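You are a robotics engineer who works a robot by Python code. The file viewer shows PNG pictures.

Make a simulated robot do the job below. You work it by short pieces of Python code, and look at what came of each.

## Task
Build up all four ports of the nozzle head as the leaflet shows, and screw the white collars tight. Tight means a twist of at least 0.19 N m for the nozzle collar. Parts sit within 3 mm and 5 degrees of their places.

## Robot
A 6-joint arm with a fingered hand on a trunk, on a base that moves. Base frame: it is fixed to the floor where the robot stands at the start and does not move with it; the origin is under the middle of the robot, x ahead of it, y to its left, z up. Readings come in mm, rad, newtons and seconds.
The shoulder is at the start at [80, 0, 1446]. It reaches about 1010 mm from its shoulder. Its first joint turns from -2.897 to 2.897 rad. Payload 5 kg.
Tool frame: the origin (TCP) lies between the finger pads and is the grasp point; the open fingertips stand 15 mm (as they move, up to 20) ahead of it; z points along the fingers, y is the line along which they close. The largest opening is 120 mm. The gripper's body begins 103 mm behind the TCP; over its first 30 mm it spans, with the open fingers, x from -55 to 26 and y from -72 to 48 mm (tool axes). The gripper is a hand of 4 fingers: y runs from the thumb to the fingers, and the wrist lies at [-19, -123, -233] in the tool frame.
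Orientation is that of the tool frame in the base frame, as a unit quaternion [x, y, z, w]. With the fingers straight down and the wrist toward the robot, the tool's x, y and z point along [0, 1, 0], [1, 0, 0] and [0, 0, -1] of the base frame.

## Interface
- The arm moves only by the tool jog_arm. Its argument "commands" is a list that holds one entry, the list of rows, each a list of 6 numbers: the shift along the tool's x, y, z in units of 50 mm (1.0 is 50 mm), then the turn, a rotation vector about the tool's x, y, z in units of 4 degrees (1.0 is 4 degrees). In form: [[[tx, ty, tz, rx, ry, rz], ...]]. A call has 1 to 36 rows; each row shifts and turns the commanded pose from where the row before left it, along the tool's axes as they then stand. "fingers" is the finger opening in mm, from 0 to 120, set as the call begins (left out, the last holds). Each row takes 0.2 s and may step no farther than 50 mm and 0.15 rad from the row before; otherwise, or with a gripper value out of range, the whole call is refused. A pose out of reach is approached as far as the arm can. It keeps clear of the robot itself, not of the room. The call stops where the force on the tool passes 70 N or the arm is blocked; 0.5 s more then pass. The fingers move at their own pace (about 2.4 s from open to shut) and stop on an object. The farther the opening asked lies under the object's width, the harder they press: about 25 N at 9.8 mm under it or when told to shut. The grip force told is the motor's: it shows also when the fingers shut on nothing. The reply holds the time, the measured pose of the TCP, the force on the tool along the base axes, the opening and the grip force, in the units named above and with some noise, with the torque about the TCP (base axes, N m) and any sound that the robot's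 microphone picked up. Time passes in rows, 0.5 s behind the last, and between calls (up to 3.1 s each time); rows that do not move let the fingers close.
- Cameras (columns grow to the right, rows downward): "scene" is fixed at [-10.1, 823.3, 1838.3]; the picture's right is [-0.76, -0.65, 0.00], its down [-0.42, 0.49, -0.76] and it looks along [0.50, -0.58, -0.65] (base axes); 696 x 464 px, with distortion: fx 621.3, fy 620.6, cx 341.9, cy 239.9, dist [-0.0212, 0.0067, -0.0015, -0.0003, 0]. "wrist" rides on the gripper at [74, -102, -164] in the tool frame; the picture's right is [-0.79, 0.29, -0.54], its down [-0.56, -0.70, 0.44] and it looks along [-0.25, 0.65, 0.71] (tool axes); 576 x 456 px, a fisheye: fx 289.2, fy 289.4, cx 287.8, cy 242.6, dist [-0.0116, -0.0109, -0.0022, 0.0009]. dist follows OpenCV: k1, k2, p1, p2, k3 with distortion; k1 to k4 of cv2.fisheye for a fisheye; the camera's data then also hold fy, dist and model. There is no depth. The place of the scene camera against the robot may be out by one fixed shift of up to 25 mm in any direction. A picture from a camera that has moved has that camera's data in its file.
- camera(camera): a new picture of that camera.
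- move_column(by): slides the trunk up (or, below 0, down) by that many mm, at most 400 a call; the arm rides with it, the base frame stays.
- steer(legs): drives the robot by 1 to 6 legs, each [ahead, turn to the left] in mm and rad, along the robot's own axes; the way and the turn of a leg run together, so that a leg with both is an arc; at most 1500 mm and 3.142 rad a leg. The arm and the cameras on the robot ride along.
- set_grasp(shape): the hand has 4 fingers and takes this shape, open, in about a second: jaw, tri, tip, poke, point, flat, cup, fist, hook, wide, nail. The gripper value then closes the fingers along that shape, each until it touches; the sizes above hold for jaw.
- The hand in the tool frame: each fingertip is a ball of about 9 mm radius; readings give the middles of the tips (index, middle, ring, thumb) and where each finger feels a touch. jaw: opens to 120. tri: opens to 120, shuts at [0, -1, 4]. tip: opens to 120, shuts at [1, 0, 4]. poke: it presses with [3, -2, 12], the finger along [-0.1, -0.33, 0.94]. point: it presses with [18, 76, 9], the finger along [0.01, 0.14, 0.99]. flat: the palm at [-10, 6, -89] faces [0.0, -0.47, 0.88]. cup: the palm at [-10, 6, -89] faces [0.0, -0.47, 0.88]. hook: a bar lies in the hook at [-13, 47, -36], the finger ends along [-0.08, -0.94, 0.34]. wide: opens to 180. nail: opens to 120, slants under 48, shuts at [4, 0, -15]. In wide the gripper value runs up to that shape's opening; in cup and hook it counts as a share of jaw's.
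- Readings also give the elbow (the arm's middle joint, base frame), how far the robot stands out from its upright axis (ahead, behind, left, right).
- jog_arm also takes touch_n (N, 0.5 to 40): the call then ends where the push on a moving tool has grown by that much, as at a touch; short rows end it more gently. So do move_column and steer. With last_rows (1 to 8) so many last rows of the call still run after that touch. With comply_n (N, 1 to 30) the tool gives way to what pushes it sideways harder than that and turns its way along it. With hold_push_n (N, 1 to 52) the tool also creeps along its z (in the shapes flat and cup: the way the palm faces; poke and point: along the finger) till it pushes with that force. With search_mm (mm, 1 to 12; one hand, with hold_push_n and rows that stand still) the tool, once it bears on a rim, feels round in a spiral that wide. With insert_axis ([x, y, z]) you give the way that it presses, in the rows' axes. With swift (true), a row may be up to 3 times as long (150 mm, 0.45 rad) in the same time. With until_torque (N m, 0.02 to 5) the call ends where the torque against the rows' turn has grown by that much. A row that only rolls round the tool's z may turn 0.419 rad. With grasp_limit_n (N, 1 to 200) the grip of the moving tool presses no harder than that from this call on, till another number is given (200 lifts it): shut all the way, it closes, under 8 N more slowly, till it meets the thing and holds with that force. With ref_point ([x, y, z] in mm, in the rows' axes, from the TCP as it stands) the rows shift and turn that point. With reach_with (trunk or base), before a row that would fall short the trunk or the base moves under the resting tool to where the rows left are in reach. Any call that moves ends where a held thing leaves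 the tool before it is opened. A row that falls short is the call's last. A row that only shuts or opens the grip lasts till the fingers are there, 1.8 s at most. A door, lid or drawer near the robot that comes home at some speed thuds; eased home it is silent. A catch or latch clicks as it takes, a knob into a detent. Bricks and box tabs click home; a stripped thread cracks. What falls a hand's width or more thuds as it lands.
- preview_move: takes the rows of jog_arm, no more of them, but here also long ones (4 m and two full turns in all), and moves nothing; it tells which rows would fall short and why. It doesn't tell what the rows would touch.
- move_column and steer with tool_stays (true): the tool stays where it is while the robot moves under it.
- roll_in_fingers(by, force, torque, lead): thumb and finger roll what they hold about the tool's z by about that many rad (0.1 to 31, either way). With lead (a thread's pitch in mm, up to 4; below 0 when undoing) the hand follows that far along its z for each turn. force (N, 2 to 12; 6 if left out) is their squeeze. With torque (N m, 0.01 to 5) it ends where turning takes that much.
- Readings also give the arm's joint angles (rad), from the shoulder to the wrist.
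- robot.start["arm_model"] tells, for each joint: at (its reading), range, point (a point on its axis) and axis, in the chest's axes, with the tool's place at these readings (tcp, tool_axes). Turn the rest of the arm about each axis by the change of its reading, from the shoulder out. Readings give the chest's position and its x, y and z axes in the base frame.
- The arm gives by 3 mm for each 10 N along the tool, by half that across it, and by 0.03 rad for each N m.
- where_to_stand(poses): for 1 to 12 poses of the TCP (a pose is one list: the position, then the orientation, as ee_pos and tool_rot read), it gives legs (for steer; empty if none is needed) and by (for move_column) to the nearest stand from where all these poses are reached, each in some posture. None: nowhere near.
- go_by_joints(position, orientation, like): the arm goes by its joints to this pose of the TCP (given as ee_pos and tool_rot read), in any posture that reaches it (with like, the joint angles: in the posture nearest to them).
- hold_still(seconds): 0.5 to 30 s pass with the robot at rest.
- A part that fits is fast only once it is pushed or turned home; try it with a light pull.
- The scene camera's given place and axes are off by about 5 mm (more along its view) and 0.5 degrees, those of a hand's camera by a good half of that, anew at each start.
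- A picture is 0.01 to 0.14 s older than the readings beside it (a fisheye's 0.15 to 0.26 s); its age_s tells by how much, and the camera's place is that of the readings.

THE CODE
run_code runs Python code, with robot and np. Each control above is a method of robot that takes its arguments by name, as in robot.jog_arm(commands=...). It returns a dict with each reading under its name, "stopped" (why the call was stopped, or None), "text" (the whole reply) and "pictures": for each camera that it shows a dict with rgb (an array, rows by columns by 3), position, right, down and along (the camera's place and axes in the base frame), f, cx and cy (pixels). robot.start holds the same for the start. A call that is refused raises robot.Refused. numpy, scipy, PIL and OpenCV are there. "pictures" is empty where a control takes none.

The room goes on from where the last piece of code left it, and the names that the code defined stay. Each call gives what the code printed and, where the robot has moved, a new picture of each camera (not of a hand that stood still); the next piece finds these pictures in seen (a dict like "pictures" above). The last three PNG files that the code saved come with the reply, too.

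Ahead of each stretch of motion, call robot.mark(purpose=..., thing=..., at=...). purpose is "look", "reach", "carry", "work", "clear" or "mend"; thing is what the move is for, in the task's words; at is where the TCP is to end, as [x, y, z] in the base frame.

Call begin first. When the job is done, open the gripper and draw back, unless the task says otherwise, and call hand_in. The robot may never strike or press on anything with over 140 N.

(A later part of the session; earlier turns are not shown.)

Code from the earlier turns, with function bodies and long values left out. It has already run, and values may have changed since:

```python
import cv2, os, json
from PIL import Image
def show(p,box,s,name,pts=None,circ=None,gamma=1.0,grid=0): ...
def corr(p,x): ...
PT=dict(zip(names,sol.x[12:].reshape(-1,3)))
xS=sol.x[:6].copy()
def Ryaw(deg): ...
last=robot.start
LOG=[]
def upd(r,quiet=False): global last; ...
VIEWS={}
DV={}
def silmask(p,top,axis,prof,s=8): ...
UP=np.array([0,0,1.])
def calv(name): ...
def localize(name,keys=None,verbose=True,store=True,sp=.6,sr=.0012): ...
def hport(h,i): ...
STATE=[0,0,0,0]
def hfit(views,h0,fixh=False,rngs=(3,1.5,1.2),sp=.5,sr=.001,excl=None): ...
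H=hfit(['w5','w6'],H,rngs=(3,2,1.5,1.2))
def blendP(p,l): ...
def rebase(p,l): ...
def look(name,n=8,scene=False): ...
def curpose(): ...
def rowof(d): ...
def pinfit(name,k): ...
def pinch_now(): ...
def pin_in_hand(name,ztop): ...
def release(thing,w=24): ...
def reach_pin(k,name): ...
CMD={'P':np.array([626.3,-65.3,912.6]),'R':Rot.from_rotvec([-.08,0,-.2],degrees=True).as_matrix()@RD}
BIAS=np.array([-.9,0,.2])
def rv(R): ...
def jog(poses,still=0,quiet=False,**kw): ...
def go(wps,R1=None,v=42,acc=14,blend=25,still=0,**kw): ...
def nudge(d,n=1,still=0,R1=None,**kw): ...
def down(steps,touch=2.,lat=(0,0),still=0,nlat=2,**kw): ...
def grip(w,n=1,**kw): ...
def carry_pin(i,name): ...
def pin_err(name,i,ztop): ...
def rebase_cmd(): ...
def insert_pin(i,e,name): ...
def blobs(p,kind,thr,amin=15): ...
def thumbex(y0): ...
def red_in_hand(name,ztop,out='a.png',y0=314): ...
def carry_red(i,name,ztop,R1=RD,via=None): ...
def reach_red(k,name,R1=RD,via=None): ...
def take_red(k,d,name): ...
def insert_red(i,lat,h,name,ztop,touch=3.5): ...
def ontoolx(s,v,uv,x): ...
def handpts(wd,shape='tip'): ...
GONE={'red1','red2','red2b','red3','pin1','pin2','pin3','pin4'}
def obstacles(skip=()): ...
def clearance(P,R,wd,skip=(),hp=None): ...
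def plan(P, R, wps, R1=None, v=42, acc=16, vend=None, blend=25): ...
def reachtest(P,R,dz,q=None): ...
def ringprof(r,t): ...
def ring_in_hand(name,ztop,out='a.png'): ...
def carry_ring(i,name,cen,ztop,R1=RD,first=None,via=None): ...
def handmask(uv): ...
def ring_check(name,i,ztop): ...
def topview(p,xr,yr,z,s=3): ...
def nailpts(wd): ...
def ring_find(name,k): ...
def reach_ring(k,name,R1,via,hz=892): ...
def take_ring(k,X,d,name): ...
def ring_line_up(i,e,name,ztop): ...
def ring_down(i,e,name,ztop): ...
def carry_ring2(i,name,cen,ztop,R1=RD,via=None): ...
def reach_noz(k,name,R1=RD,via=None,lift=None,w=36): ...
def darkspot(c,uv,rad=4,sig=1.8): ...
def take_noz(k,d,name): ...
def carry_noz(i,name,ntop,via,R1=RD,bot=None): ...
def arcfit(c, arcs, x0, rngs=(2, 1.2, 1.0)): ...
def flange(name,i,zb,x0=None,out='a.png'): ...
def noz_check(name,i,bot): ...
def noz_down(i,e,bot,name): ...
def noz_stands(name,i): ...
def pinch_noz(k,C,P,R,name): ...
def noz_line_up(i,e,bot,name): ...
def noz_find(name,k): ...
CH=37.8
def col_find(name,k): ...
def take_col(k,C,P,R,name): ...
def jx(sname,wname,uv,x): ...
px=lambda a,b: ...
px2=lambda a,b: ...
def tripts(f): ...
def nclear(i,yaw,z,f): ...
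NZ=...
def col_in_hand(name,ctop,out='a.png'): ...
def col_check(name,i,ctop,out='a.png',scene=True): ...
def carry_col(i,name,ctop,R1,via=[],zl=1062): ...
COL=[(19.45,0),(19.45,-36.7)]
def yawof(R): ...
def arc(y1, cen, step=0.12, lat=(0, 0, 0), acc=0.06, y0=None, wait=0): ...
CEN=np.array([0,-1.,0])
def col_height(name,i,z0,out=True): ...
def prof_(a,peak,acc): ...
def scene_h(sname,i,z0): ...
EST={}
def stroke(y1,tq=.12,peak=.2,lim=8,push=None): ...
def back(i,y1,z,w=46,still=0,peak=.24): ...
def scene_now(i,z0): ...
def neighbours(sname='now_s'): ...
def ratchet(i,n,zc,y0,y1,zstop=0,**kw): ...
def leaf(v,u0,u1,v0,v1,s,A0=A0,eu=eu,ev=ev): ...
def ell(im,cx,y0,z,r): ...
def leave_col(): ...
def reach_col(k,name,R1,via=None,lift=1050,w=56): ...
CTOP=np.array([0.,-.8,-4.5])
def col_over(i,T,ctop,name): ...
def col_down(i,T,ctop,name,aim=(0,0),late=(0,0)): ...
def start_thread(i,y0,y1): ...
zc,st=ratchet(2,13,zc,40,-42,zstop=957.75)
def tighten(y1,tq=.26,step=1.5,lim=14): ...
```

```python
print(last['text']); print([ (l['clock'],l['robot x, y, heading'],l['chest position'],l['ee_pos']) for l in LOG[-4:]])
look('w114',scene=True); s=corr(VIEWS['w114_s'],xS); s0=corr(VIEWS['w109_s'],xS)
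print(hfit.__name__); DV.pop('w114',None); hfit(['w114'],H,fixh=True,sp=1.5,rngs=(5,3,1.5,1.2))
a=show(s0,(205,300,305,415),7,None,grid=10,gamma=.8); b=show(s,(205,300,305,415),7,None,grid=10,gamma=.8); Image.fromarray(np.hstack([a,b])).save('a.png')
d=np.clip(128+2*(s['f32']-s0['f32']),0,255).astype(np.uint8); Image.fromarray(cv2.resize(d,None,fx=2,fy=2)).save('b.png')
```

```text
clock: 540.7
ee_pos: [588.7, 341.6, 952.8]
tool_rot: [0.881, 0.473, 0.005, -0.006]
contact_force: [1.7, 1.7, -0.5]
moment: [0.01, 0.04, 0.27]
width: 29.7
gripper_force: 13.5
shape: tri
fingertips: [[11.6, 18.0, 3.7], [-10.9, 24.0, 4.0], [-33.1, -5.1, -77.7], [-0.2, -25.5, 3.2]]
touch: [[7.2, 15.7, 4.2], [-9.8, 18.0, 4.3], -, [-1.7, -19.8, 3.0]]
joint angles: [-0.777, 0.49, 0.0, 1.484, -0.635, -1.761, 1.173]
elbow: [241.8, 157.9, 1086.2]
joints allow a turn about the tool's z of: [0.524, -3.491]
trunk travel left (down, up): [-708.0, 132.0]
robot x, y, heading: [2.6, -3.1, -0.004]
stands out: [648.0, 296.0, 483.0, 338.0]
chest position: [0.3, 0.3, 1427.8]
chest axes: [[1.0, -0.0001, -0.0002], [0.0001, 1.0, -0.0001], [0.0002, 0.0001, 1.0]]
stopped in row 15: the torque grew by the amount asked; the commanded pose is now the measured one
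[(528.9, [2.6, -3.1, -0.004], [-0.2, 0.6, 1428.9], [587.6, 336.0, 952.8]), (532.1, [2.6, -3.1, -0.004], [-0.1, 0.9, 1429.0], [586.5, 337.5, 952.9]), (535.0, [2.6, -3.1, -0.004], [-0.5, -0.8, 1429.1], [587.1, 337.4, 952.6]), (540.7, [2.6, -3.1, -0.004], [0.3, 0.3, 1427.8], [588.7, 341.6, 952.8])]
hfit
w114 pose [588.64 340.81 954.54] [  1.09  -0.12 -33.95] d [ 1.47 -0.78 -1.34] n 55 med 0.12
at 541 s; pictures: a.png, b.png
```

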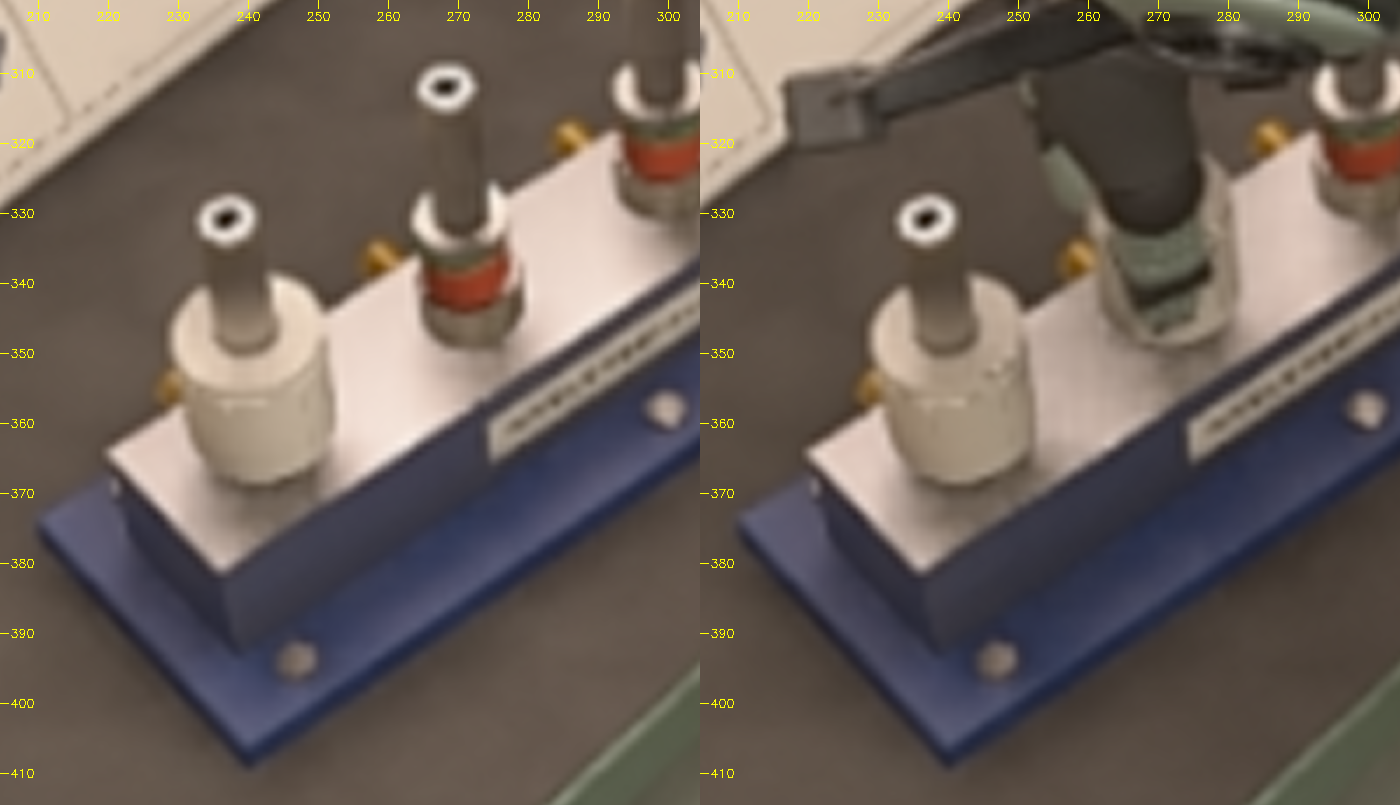

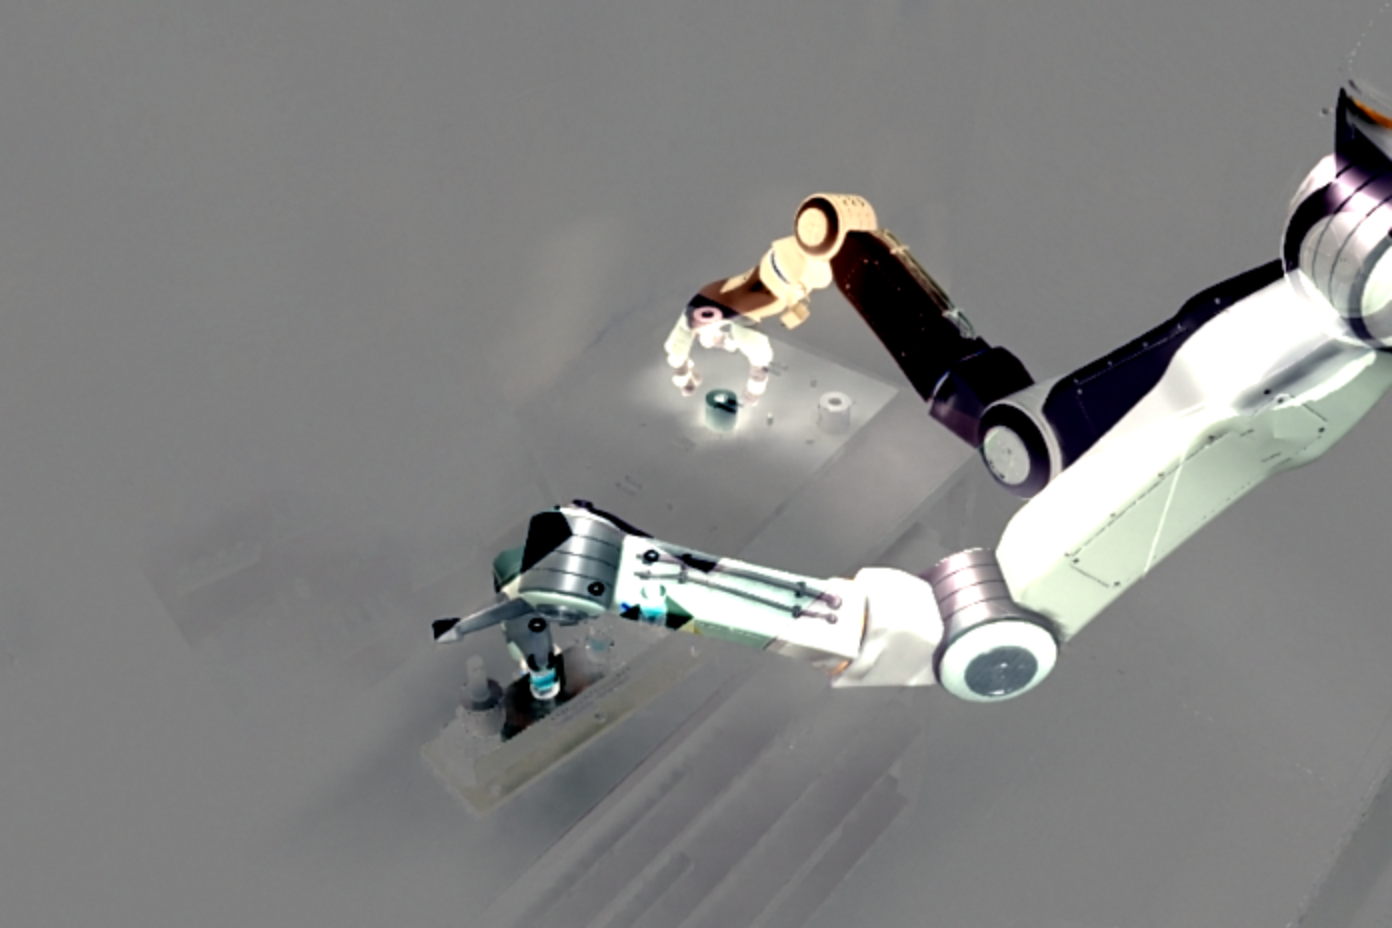

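```python
STATE[2]=3
for dz,z in [(-17,1020),(-17,1040),(-17,1060),(-102,913),(-122,913),(-142,913),(-162,913)]:
    print(dz,z,[ (y,)+tuple(np.round(np.r_[reachtest((874,-262,z),Ryaw(y),dz)[0][[3,5]],reachtest((874,-262,z),Ryaw(y),dz)[1]],2)) for y in (-35,-25,-10)].__repr__().replace('np.float64',''))
```

```text
-17 1020 [(-35, (0.64), (-1.07), (0.0)), (-25, (0.66), (-1.05), (0.0)), (-10, (0.58), (-1.01), (0.0))]
-17 1040 [(-35, (0.7), (-1.12), (0.0)), (-25, (0.71), (-1.1), (0.0)), (-10, (0.64), (-1.07), (0.0))]
-17 1060 [(-35, (0.74), (-1.17), (0.0)), (-25, (0.75), (-1.15), (0.0)), (-10, (0.69), (-1.12), (0.0))]
-102 913 [(-35, (0.57), (-1.0), (0.0)), (-25, (0.59), (-0.98), (0.0)), (-10, (0.48), (-0.93), (0.0))]
-122 913 [(-35, (0.64), (-1.06), (0.0)), (-25, (0.65), (-1.04), (0.0)), (-10, (0.57), (-1.01), (0.0))]
-142 913 [(-35, (0.69), (-1.12), (0.0)), (-25, (0.71), (-1.1), (0.0)), (-10, (0.63), (-1.07), (0.0))]
-162 913 [(-35, (0.74), (-1.17), (0.0)), (-25, (0.75), (-1.15), (0.0)), (-10, (0.68), (-1.12), (0.0))]
at 541 s; pictures: none, as the robot has not moved
```

```python
leave_col()
RDd=Ryaw(-28); tg=PT['colD']-RDd@CTOP; robot.mark(purpose='reach',thing='white collar',at=[float(v) for v in tg])
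rebase_cmd(); P=CMD['P']+BIAS
go([np.r_[P[:2]-[1.5,2],1055],(690,130,1050),tg+[0,0,123]],RDd,still=0,blend=24,acc=13)
upd(robot.move_column(by=-100)); rebase_cmd()
name='w115'; look(name,scene=True); P,R=localize(name,sp=.35,sr=.001); C,ok=col_find(name,'colD'); print('collar in tool',R.T@(C-P),ok)
show(corr(VIEWS[name+'_s'],xS),(215,260,365,390),7,'b.png',grid=10,gamma=.8)
show(calv(name),(215,235,355,375),7,'a.png',circ=[silmask(calv(name),C,UP,COL)[1]],grid=10,gamma=.8)
print([round(scene_h(name+'_s',i,957.5),2) for i in (2,3)])
```

```text
t=542.2 P=[588.1 339.9 952.9] rot=[  0.66   0.16 -33.95] F=[-0.8, 0.1, 0.7] M=[0.01, -0.02, 0.01] w=55.8 g=0.2 stop=None
    mean force: [0.82, 0.75, -0.39] | fingertips: [[11.0, 37.3, 4.8], [-10.1, 37.3, 4.7], [-32.9, -8.3, -65.8], [0.0, -37.7, 3.2]] | joints allow a turn about the tool's z of: [0.524, -3.491]
    pose [588.67 340.75 953.41] [  0.65   0.03 -33.87] minus cmd [ 2.63  2.11 -0.63]
t=546.9 P=[ 876.9 -263.6 1033. ] rot=[  0.41   0.25 -27.9 ] F=[1.0, 0.0, 0.8] M=[0.02, 0.01, 0.03] w=56.4 g=0.1 stop=None
    fingertips: [[11.0, 37.3, 4.8], [-10.1, 37.3, 4.7], [-32.9, -8.3, -65.8], [0.0, -37.7, 3.2]] | joints allow a turn about the tool's z of: [0.349, -0.524]
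    pose [ 876.97 -262.97 1032.96] [  0.22   0.12 -27.9 ] minus cmd [ 1.46 -0.69 -2.97]
t=548.7 P=[ 877.1 -262.8  934.2] rot=[  0.41   0.08 -27.9 ] F=[-0.4, 0.1, -0.1] M=[0.02, 0.0, -0.01] w=56.4 g=0.0 stop=None
    fingertips: [[11.0, 37.3, 4.8], [-10.1, 37.3, 4.7], [-32.9, -8.3, -65.8], [0.0, -37.7, 3.2]]
w115 loc [ 876.49 -262.6   933.99] [  0.15  -0.01 -27.88] n 0 rms 0.00
colD [ 872.73 -262.48  917.63] [ 873.3  -262.69  917.63] r 8.69 rms 0.19 n 48
collar in tool [-1.61 -2.76 16.36] True
[np.float64(957.82), np.float64(957.42)]
at 549 s; pictures: scene, wrist, b.png, a.png
```

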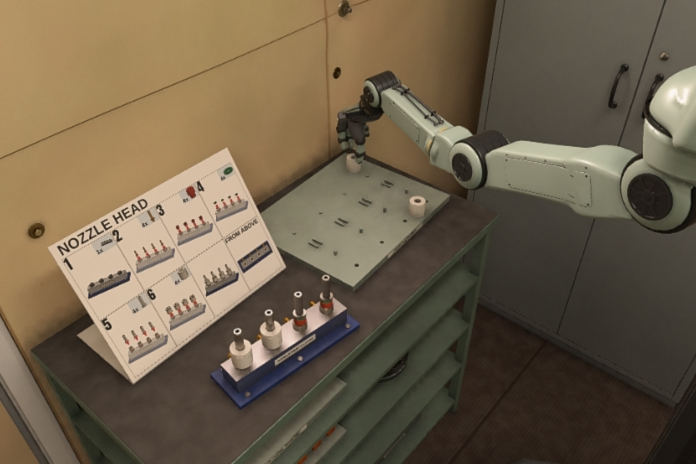

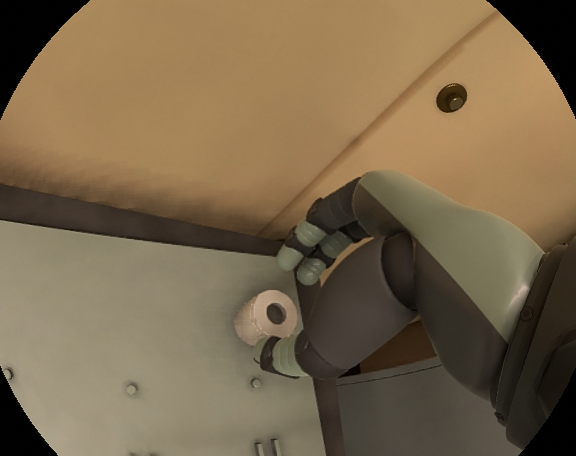

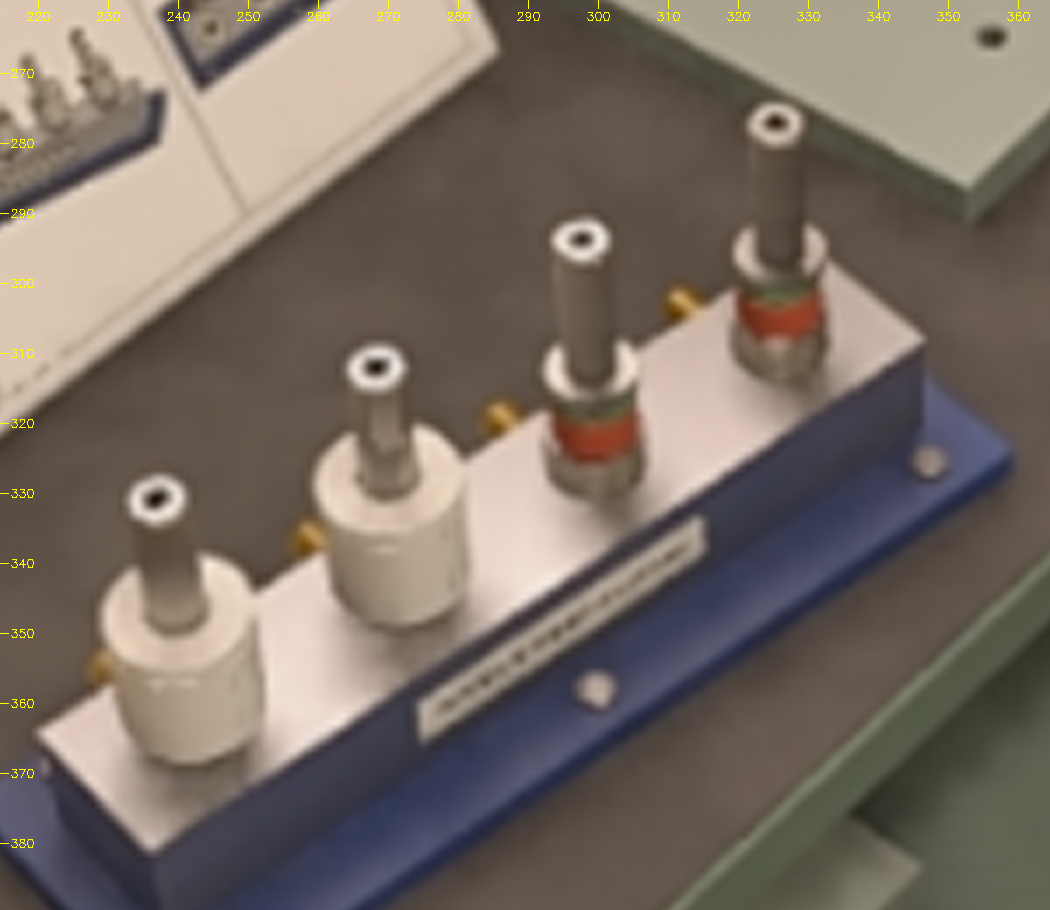

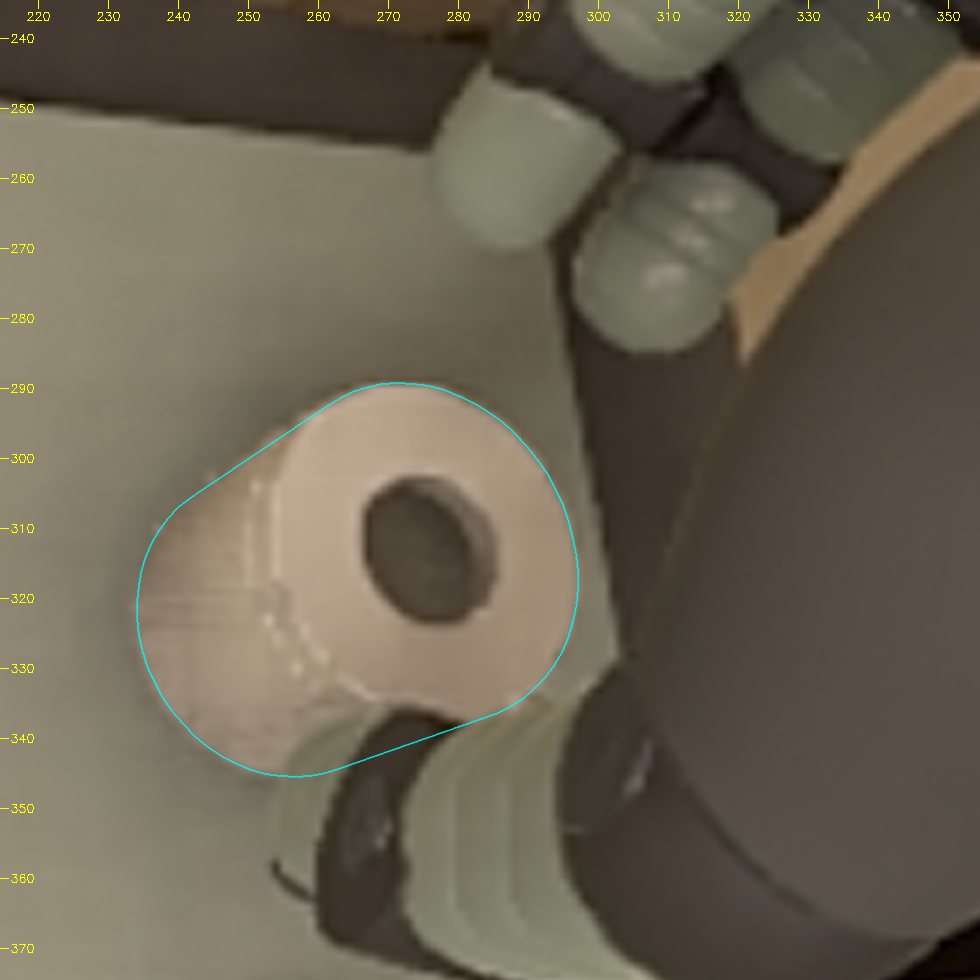

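```python
CTOP=np.array([0.,-1.1,-4.5])
ctop=take_col('colD',C,P,R,'w116'); GONE.add('colD')
assert last['gripper_force']>4 and last['width']>22 and np.linalg.norm(ctop[:2]-CTOP[:2])<3
robot.mark(purpose='carry',thing='white collar',at=[float(v) for v in hport(H,1)+[0,0,CH]-Ryaw(39)@ctop])
upd(robot.move_column(by=100))
def carry_col(i,name,ctop,R1,via=[],zl=1062,lift=True):
    tg=NZ[i]+[0,0,6+CH]-R1@ctop; robot.mark(purpose='carry',thing='white collar',at=[float(v) for v in hport(H,i)+[0,0,CH]-R1@ctop])
    rebase_cmd(); P=CMD['P']+BIAS
    wps=([np.r_[P[:2],zl-60]] if lift else [])+via+[tg+[0,0,22],tg]
    go(wps,R1,still=3,blend=26,acc=13)
    return col_check(name,i,ctop)
T,B,ctop=carry_col(1,'w117',ctop,Ryaw(39),via=[(670,100,1064)],lift=False)
```

```text
t=549.9 P=[ 874.5 -263.9  913.1] rot=[  0.41   0.25 -27.9 ] F=[-0.4, -0.1, 0.9] M=[-0.02, -0.01, 0.0] w=56.4 g=0.0 stop=None
    mean force: [0.19, -0.13, -0.34] | fingertips: [[11.0, 37.3, 4.8], [-10.1, 37.3, 4.7], [-32.9, -8.3, -65.8], [0.0, -37.7, 3.2]] | joints allow a turn about the tool's z of: [0.349, -0.349]
    pose [ 874.24 -263.5   912.89] [  0.2    0.14 -27.97] minus cmd [-0.82 -0.4  -0.13]
w116 loc [ 874.24 -263.5   912.89] [  0.2    0.14 -27.97] n 0 rms 0.00
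colD [ 873.   -261.7   917.63] [ 873.4  -261.48  917.63] r 8.52 rms 0.32 n 48
collar in tool [ 1.4  -1.7  -4.72] True
t=551.6 P=[ 874.8 -263.6  913.6] rot=[  0.41   0.08 -27.9 ] F=[-0.1, 0.8, 0.2] M=[-0.02, 0.0, -0.01] w=33.8 g=5.8 stop=None
    mean force: [-0.03, -0.01, 0.12] | fingertips: [[10.5, 23.6, 5.1], [-11.2, 24.7, 4.6], [-32.4, -8.0, -69.2], [-0.2, -27.6, 2.7]] | touch: [[6.9, 17.5, 3.8], [-8.3, 17.0, 4.9], -, [0.3, -20.2, 3.0]] | joints allow a turn about the tool's z of: [0.349, -0.349]
    pose [ 874.56 -262.14  913.46] [  0.14   0.02 -27.98] minus cmd [-0.6  -0.25  0.43]
w116g loc [ 874.56 -262.14  913.46] [  0.14   0.02 -27.98] n 0 rms 0.00
colD [ 872.66 -262.5   917.63] [ 873.3  -262.49  917.63] r 8.64 rms 0.34 n 48
top in tool [-0.88 -0.95 -4.16] before [ 0.05 -1.33 -4.16]
t=553.4 P=[ 875.5 -263.  1011.4] rot=[  0.41   0.25 -27.9 ] F=[-0.4, 0.0, 0.2] M=[-0.01, 0.01, -0.04] w=31.3 g=7.0 stop=None
    fingertips: [[11.5, 23.1, 5.0], [-12.6, 23.3, 4.0], [-32.7, -5.3, -78.4], [1.1, -27.8, 3.6]] | touch: [[7.0, 17.6, 4.6], [-9.1, 17.1, 4.0], -, [2.1, -20.0, 4.0]]
Traceback (most recent call last):
  File "code159", line 12, in <module>
    T,B,ctop=carry_col(1,'w117',ctop,Ryaw(39),via=[(670,100,1064)],lift=False)
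             ~~~~~~~~~^^^^^^^^^^^^^^^^^^^^^^^^^^^^^^^^^^^^^^^^^^^^^^^^^^^^^^^^
  File "code159", line 10, in carry_col
    go(wps,R1,still=3,blend=26,acc=13)
    ~~^^^^^^^^^^^^^^^^^^^^^^^^^^^^^^^^
  File "code43", line 22, in go
    return jog(plan(CMD['P'],CMD['R'],wps,R1,v,acc,blend=blend),still,**kw)
  File "code43", line 7, in jog
    Pa=CMD['P'].copy(); r=upd(robot.jog_arm(commands=[rows],**kw),quiet); P,R=curpose()
                              ~~~~~~~~~~~~~^^^^^^^^^^^^^^^^^^^^^^
Refused: the rows must be a list of 1 to 36 entries
at 553 s; pictures: scene, wrist, b.png
```

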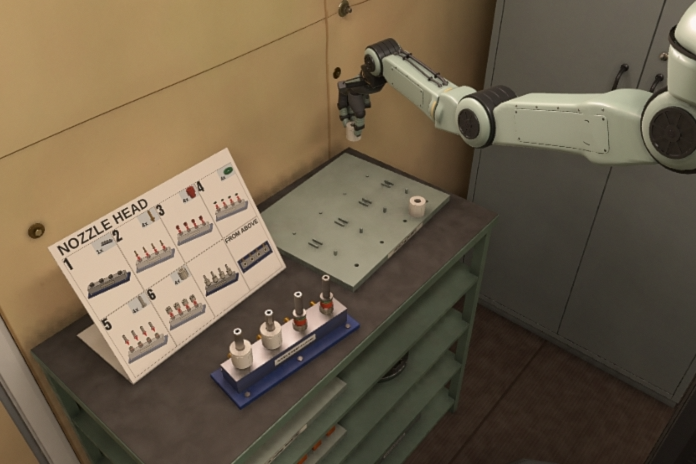

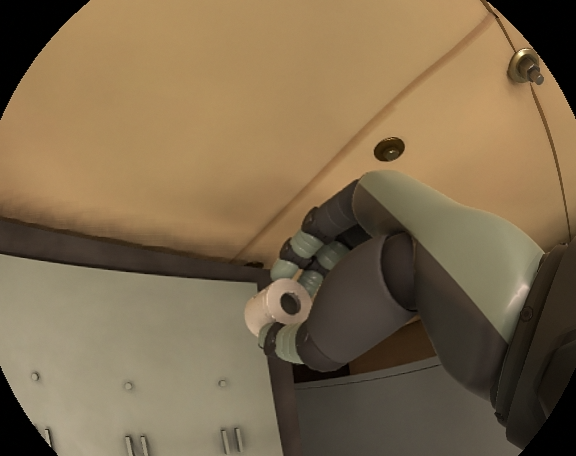

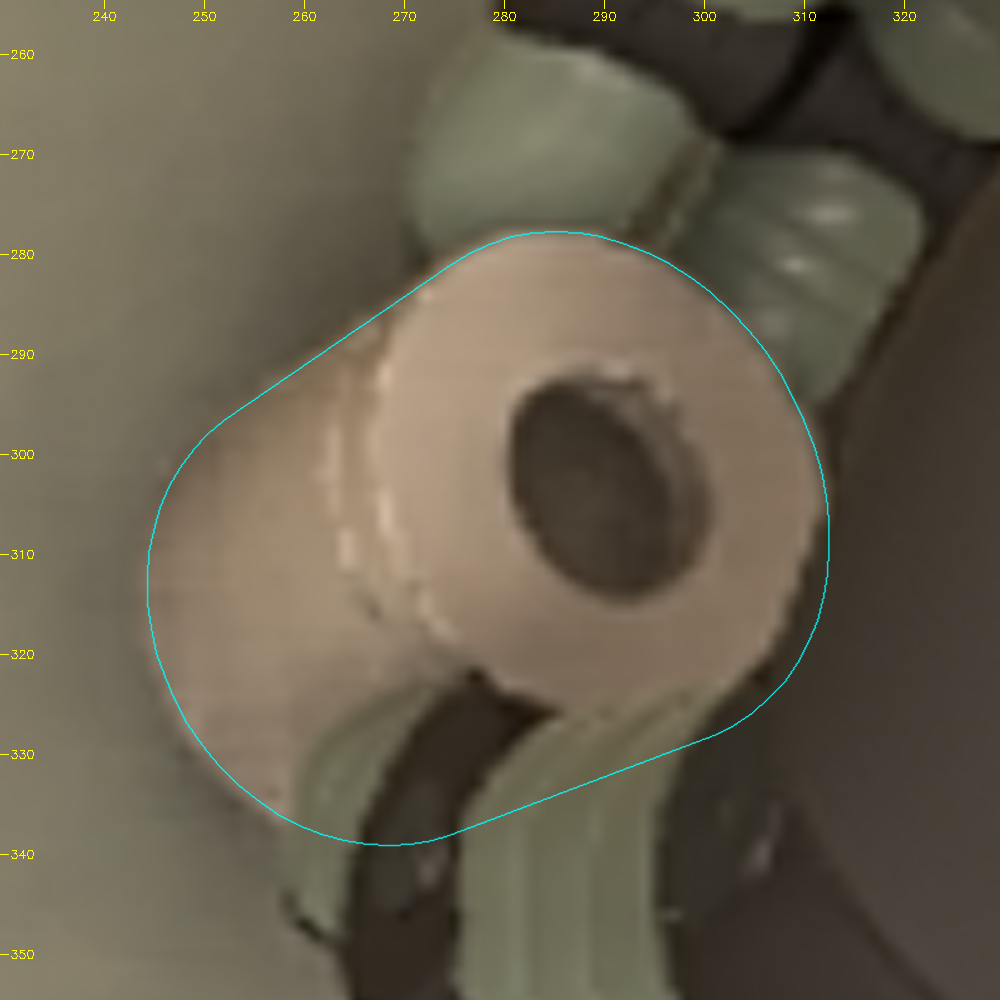

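```python
T,B,ctop=carry_col(1,'w117',ctop,Ryaw(39),via=[(853,-224,1019),(670,100,1064)],lift=False)
```

```text
t=557.6 P=[ 575.7  269.5 1039.1] rot=[-0.08 -0.25 39.07] F=[-1.2, 0.0, -0.2] M=[0.0, -0.02, -0.02] w=30.4 g=6.8 stop=None
    mean force: [0.04, 0.12, -0.21] | fingertips: [[11.5, 23.1, 5.0], [-10.8, 23.7, 4.2], [-32.7, -5.3, -78.4], [-0.4, -27.5, 2.8]] | touch: [[7.6, 18.1, 4.7], [-7.9, 16.9, 5.6], -, [0.2, -18.2, 4.4]] | joints allow a turn about the tool's z of: [1.222, -1.047]
    pose [ 575.88  269.29 1040.65] [-0.24 -0.35 38.98] minus cmd [-0.61 -0.57 -0.39]
w117 pose [ 576.67  268.93 1040.51] [-0.33 -0.37 39.01] d [0.44 0.17 0.56] n 131 med 0.17
w117 top [-0.86 -0.77 -4.14] bottom [-0.6  -1.26 32.55] lean deg [ 0.41 -0.77] rms 0.23 n 39
hole [-0.83 -0.72 -4.16] r 8.57 rms 0.26
top - nozzle tip [ 1.17 -0.79 43.05] bottom - nozzle tip [ 0.91 -1.01  6.36] bottom - rim [ 0.6  -1.81 80.92] lean [-0.4  -0.34]
at 558 s; pictures: scene, wrist, a.png, c.png
```

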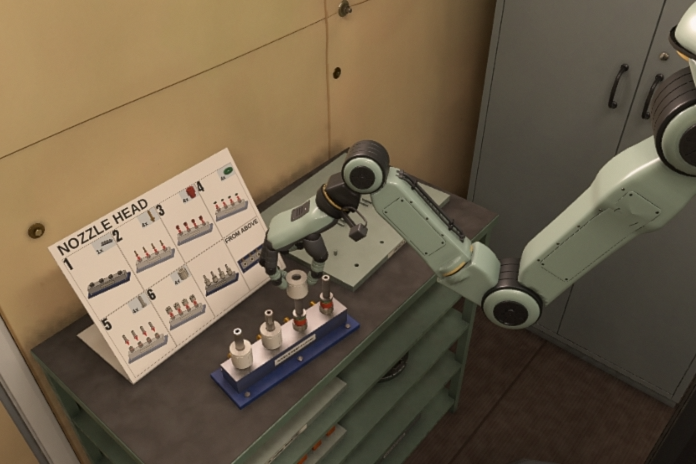

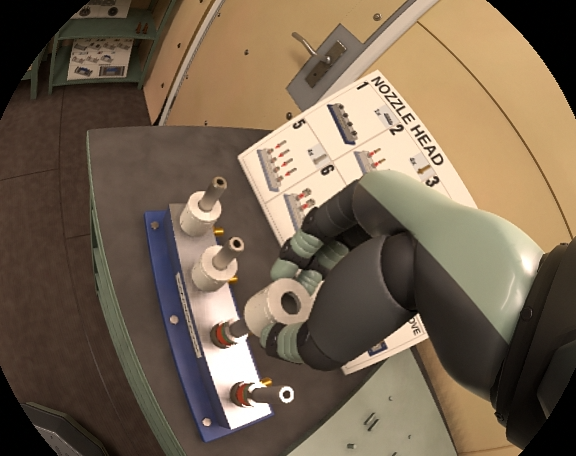

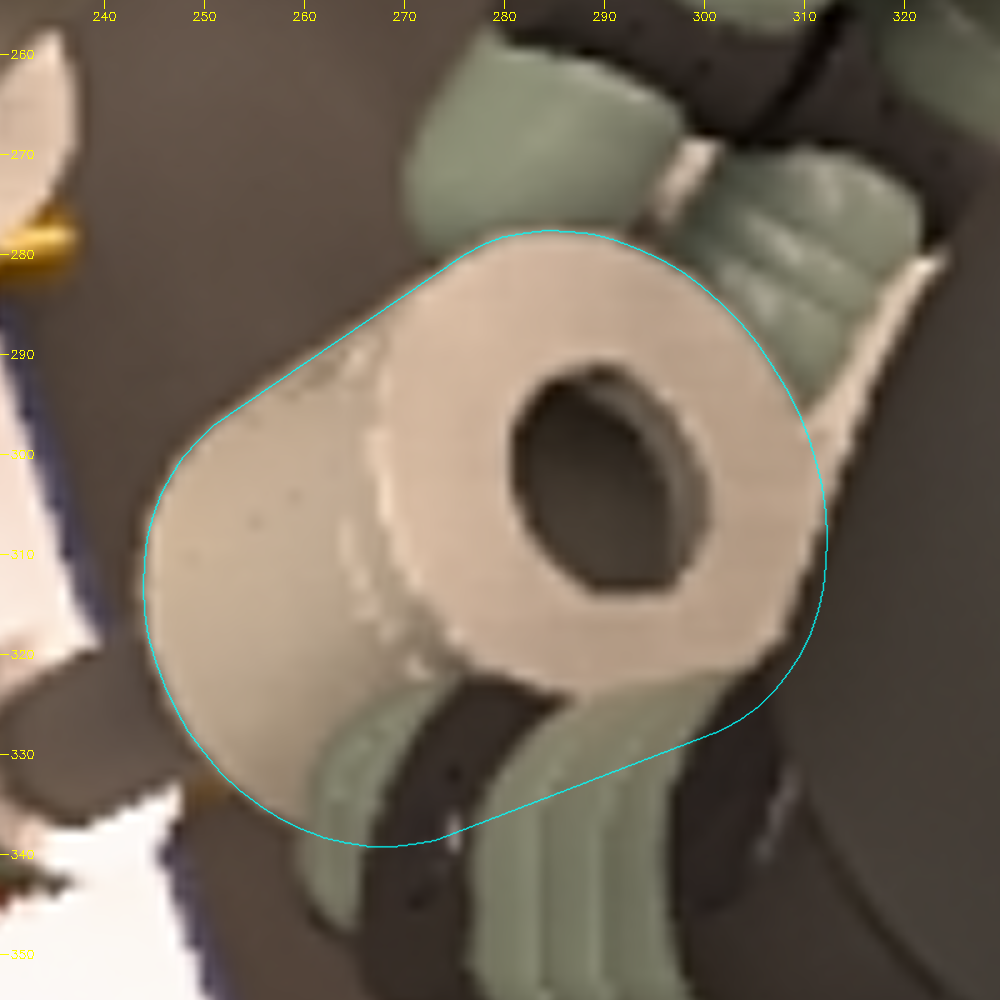

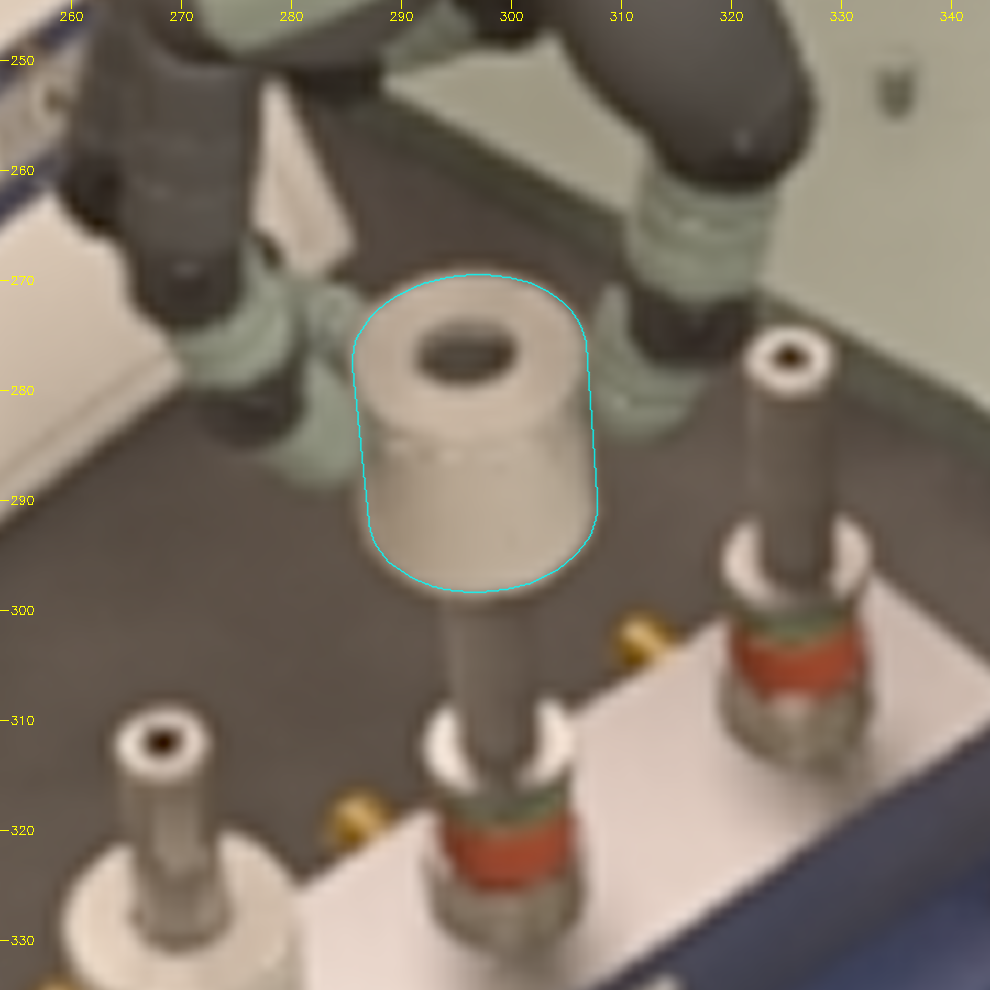

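```python
def col_over(i,T,ctop,name):
    e=T-NZ[i]; h=e[2]-12.5
    rebase_cmd(); P=CMD['P']+BIAS; d=np.r_[-e[:2]*.9-[.4,0],-h]
    go([P+[d[0],d[1],-6],P+d],None,v=9,acc=5,blend=3,still=3)
    return col_check(name,i,ctop)
T,B,ctop=col_over(1,T,ctop,'w118')
if np.linalg.norm((T-NZ[1])[:2])<3 and 6<(T-NZ[1])[2]<15: T,B,ctop=col_down(1,T,ctop,'w119',aim=(.2,.3),late=(.4,.5))
```

```text
t=559.3 P=[ 575.9  269.4 1009.4] rot=[-0.17 -0.17 39.07] F=[0.2, -1.2, -0.1] M=[0.0, 0.01, 0.0] w=31.8 g=7.3 stop=None
    mean force: [0.33, 0.09, -0.15] | fingertips: [[11.5, 23.1, 5.0], [-11.0, 22.2, 4.2], [-32.7, -5.3, -78.4], [-0.1, -27.4, 3.0]] | touch: [[6.9, 18.0, 4.8], [-7.9, 17.0, 4.0], -, [0.9, -20.3, 2.3]] | joints allow a turn about the tool's z of: [1.396, -1.222]
    pose [ 574.83  270.68 1010.68] [-0.36 -0.3  38.94] minus cmd [-0.04  0.67  0.69]
w118 pose [ 575.75  270.54 1010.67] [-0.37 -0.34 38.93] d [ 0.58 -0.01  0.59] n 131 med 0.15
w118 top [-0.55 -0.64 -4.13] bottom [-0.91 -1.51 32.56] lean deg [-0.56 -1.35] rms 0.26 n 35
hole [-0.49 -0.59 -4.14] r 8.64 rms 0.23
top - nozzle tip [ 0.15  1.15 13.2 ] bottom - nozzle tip [ -0.02   0.18 -23.49] bottom - rim [-0.33 -0.62 51.08] lean [-0.27 -1.52]
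t=564.8 P=[576.7 268.8 959.3] rot=[-0.17 -0.17 39.07] F=[0.1, -1.2, 0.3] M=[-0.03, 0.02, 0.03] w=32.3 g=7.0 stop=stopped in row 25: the force on the tool changed by as much as was asked; the commanded pose now lies on the row's line, as far along as the tool got
    fingertips: [[11.6, 23.1, 4.0], [-11.6, 23.4, 4.4], [-32.7, -5.3, -78.4], [0.1, -28.3, 3.0]] | touch: [[7.6, 16.2, 4.2], [-9.3, 15.5, 3.9], -, [1.9, -19.3, 3.5]] | joints allow a turn about the tool's z of: [1.571, -1.396] | stopped in row 25: the force on the tool changed by as much as was asked; the commanded pose now lies on the row's line, as far along as the tool got
    pose [575.45 269.45 959.65] [-0.34 -0.25 39.07] minus cmd [-0.28 -0.92  0.2 ]
w119 pose [576.14 270.36 959.58] [-0.28 -0.3  39.05] d [ 0.04 -0.71  0.67] n 110 med 0.18
w119 top [-0.83 -0.49 -4.12] bottom [-0.1  -1.56 32.56] lean deg [ 1.13 -1.67] rms 0.32 n 34
hole [-0.82 -0.47 -4.13] r 9.12 rms 0.28
top - nozzle tip [  0.84   0.83 -37.9 ] bottom - nozzle tip [ -0.21   0.63 -74.58] bottom - rim [-0.52 -0.17 -0.02] lean [-1.64 -0.33]
at 565 s; pictures: scene, wrist, a.png, c.png
```

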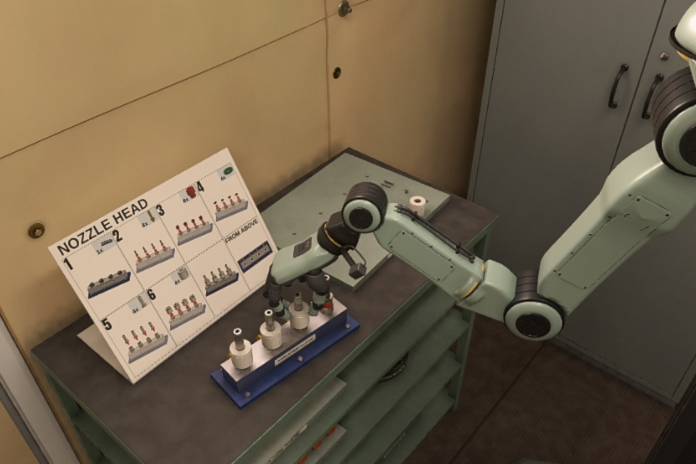

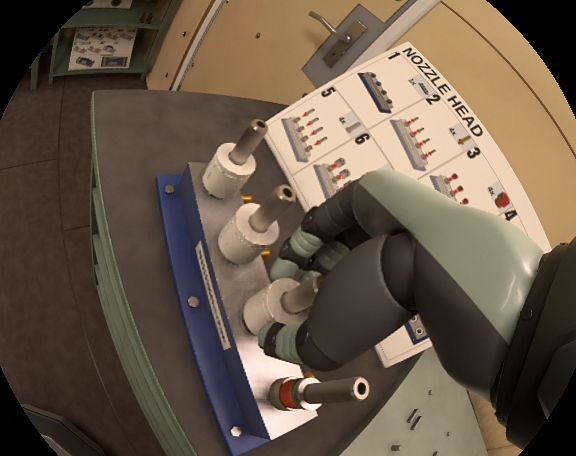

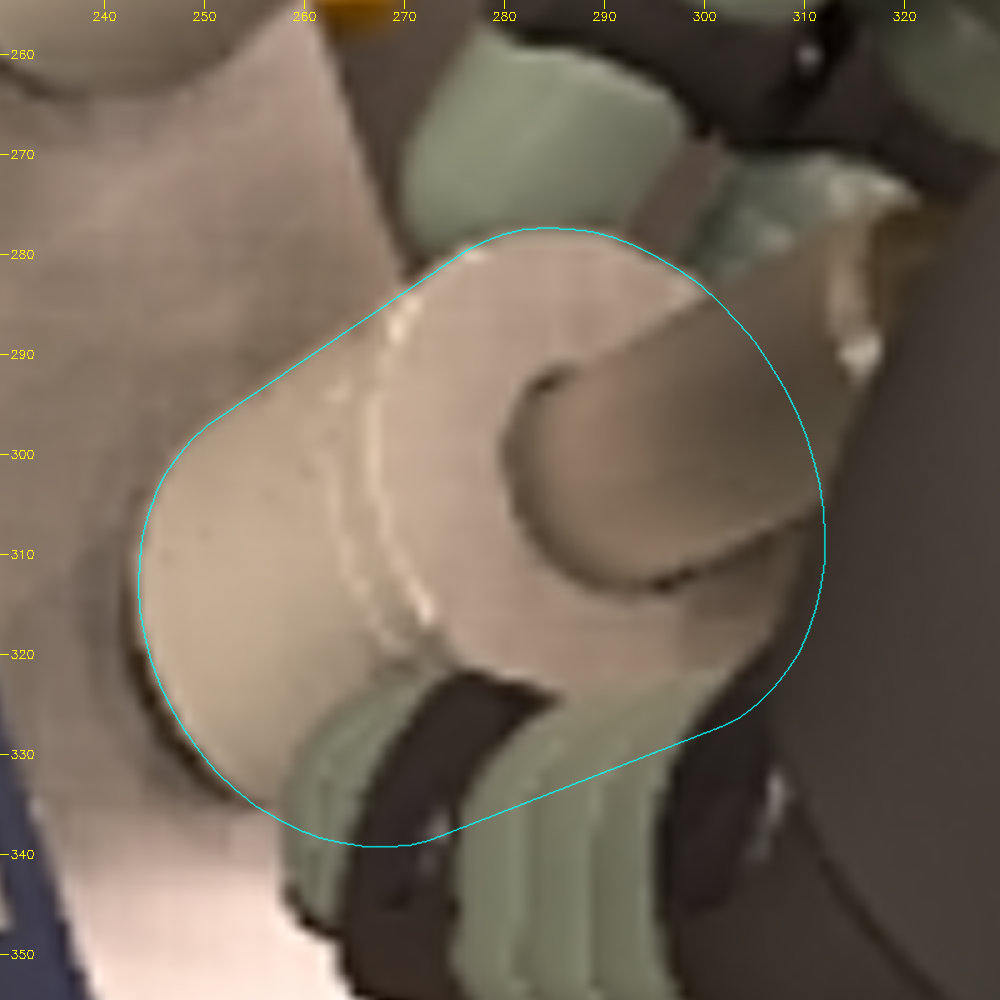

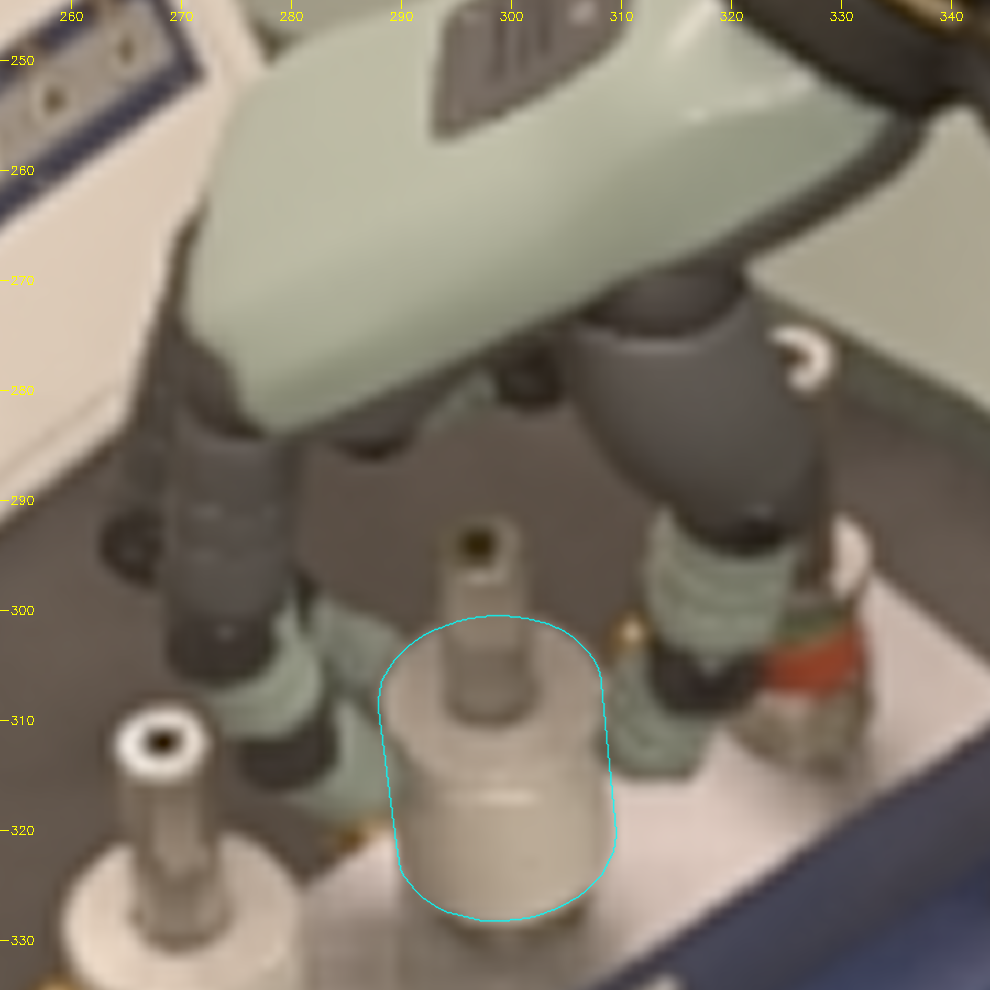

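```python
OFS=np.array([.9,-.1])
zc,st=start_thread(1,40,-42)
if not st and zc<963.35:
    zc,st=ratchet(1,14,zc,40,-42,zstop=957.3)
neighbours()
```

```text
collar top at start 963.32
t=568.0 P=[576.8 269.2 957.8] rot=[  0.     0.17 -41.84] F=[1.9, 0.7, 3.4] M=[-0.04, 0.01, 0.04] w=33.6 g=6.9 stop=None
    fingertips: [[11.6, 23.1, 4.0], [-11.6, 23.4, 4.4], [-32.7, -5.3, -78.4], [0.2, -26.6, 3.4]] | touch: [[7.0, 16.3, 4.3], [-8.9, 15.9, 4.1], -, [1.3, -19.2, 3.2]] | joints allow a turn about the tool's z of: [0.175, -2.793]
    pose [576.27 268.68 957.47] [ -0.24   0.04 -41.85] minus cmd [ 0.14 -0.09  0.2 ]
t=570.9 back to 39.9 off axis [ 0.32 -0.6 ] z 957.1 tilt [-0.32  0.12] F [0.1, 0.5, -0.1] w 47.5  collar top 962.79
t=575.1 stroke to -42.1 mean P [576.22 268.47 956.09] F [1.6, -1.2, 2.9] M [0.0, -0.05, 0.05] w 31.8  
t=578.0 back to 39.9 off axis [1.17 1.22] z 957.3 tilt [0.12 0.14] F [1.6, -0.7, 0.6] w 47.2  collar top 962.46
t=581.1 stroke to -42.0 mean P [577.3  269.43 957.36] F [2.5, -1.9, -0.2] M [0.01, -0.02, 0.06] w 28.3  
t=584.2 back to 40.2 off axis [-0.85  1.05] z 957.5 tilt [0.08 0.07] F [0.6, 0.8, 0.2] w 46.9  collar top 962.09
t=587.9 stroke to -41.8 mean P [575.94 269.56 957.24] F [0.5, -1.5, -0.4] M [0.0, 0.01, 0.03] w 31.9  
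t=591.5 back to 39.7 off axis [0.41 0.36] z 956.9 tilt [0.06 0.15] F [-0.5, -0.6, -0.2] w 45.0  collar top 961.64
t=594.8 stroke to -42.2 mean P [576.21 269.31 956.89] F [-1.3, -2.0, 0.1] M [-0.04, 0.02, 0.05] w 28.2  
t=597.9 back to 40.4 off axis [ 0.69 -0.15] z 956.3 tilt [-0.3  -0.18] F [-0.8, -0.9, 0.1] w 46.1  collar top 961.20
t=601.2 stroke to -42.4 mean P [576.9  268.78 956.23] F [-3.0, -1.3, 0.0] M [-0.01, -0.01, 0.01] w 28.6  
t=604.3 back to 40.3 off axis [1.26 0.31] z 957.0 tilt [-0.01 -0.03] F [0.5, 0.1, -0.1] w 45.0  collar top 960.76
t=607.5 stroke to -42.1 mean P [577.06 268.86 956.88] F [0.6, -3.9, -0.3] M [-0.02, 0.0, 0.01] w 31.5  
t=610.4 back to 40.1 off axis [ 0.46 -0.14] z 956.3 tilt [0.11 0.08] F [0.3, 0.3, 0.4] w 46.3  collar top 960.37
t=613.4 stroke to -42.3 mean P [576.54 268.66 956.07] F [-0.3, -4.4, 0.2] M [-0.02, 0.02, 0.02] w 31.6  
t=616.2 back to 40.5 off axis [0.69 0.67] z 955.4 tilt [ 0.09 -0.19] F [0.5, 0.2, 0.5] w 46.4  collar top 959.97
t=619.4 stroke to -42.6 mean P [577.06 269.27 955.06] F [1.0, -2.7, -0.2] M [-0.02, -0.01, 0.05] w 30.0  
t=622.5 back to 40.4 off axis [ 1.62 -0.21] z 956.7 tilt [ 0.01 -0.16] F [0.0, -0.4, -0.1] w 46.1  collar top 959.49
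t=625.4 stroke to -42.1 mean P [577.29 268.87 955.86] F [1.0, -4.5, 1.7] M [-0.02, -0.03, 0.05] w 30.3  
t=629.2 back to 40.0 off axis [1.56 0.08] z 954.2 tilt [ 0.1  -0.12] F [0.5, -0.4, 0.2] w 45.1  collar top 959.25
t=632.4 stroke to -42.0 mean P [577.18 269.08 953.86] F [0.0, -3.5, 0.9] M [-0.02, -0.02, 0.03] w 29.9  
t=635.5 back to 39.9 off axis [0.66 0.39] z 953.4 tilt [0.21 0.06] F [-0.5, 0.0, 0.1] w 46.5  collar top 958.93
t=638.8 stroke to -42.0 mean P [576.33 269.34 953.94] F [2.9, -4.8, 0.6] M [-0.01, 0.02, 0.04] w 30.7  
t=642.2 back to 40.1 off axis [0.43 0.33] z 954.2 tilt [-0.14 -0.03] F [-0.2, -0.6, -0.3] w 46.2  collar top 958.37
t=645.4 stroke to -42.1 mean P [576.34 269.62 954.33] F [2.2, -2.7, 0.0] M [-0.02, -0.01, 0.01] w 31.3  
t=648.5 back to 40.3 off axis [1.51 0.39] z 951.9 tilt [-0.1  -0.13] F [-0.5, -0.6, 0.1] w 45.6  collar top 958.10
t=652.0 stroke to -33.0 mean P [577.51 269.8  952.35] F [2.1, -0.8, -0.6] M [0.04, -0.05, 0.1] w 30.2 stopped in row 10: the torque grew by the amount asked; the commanded pose is now the measured one
at 652 s; pictures: scene, wrist, c.png
```

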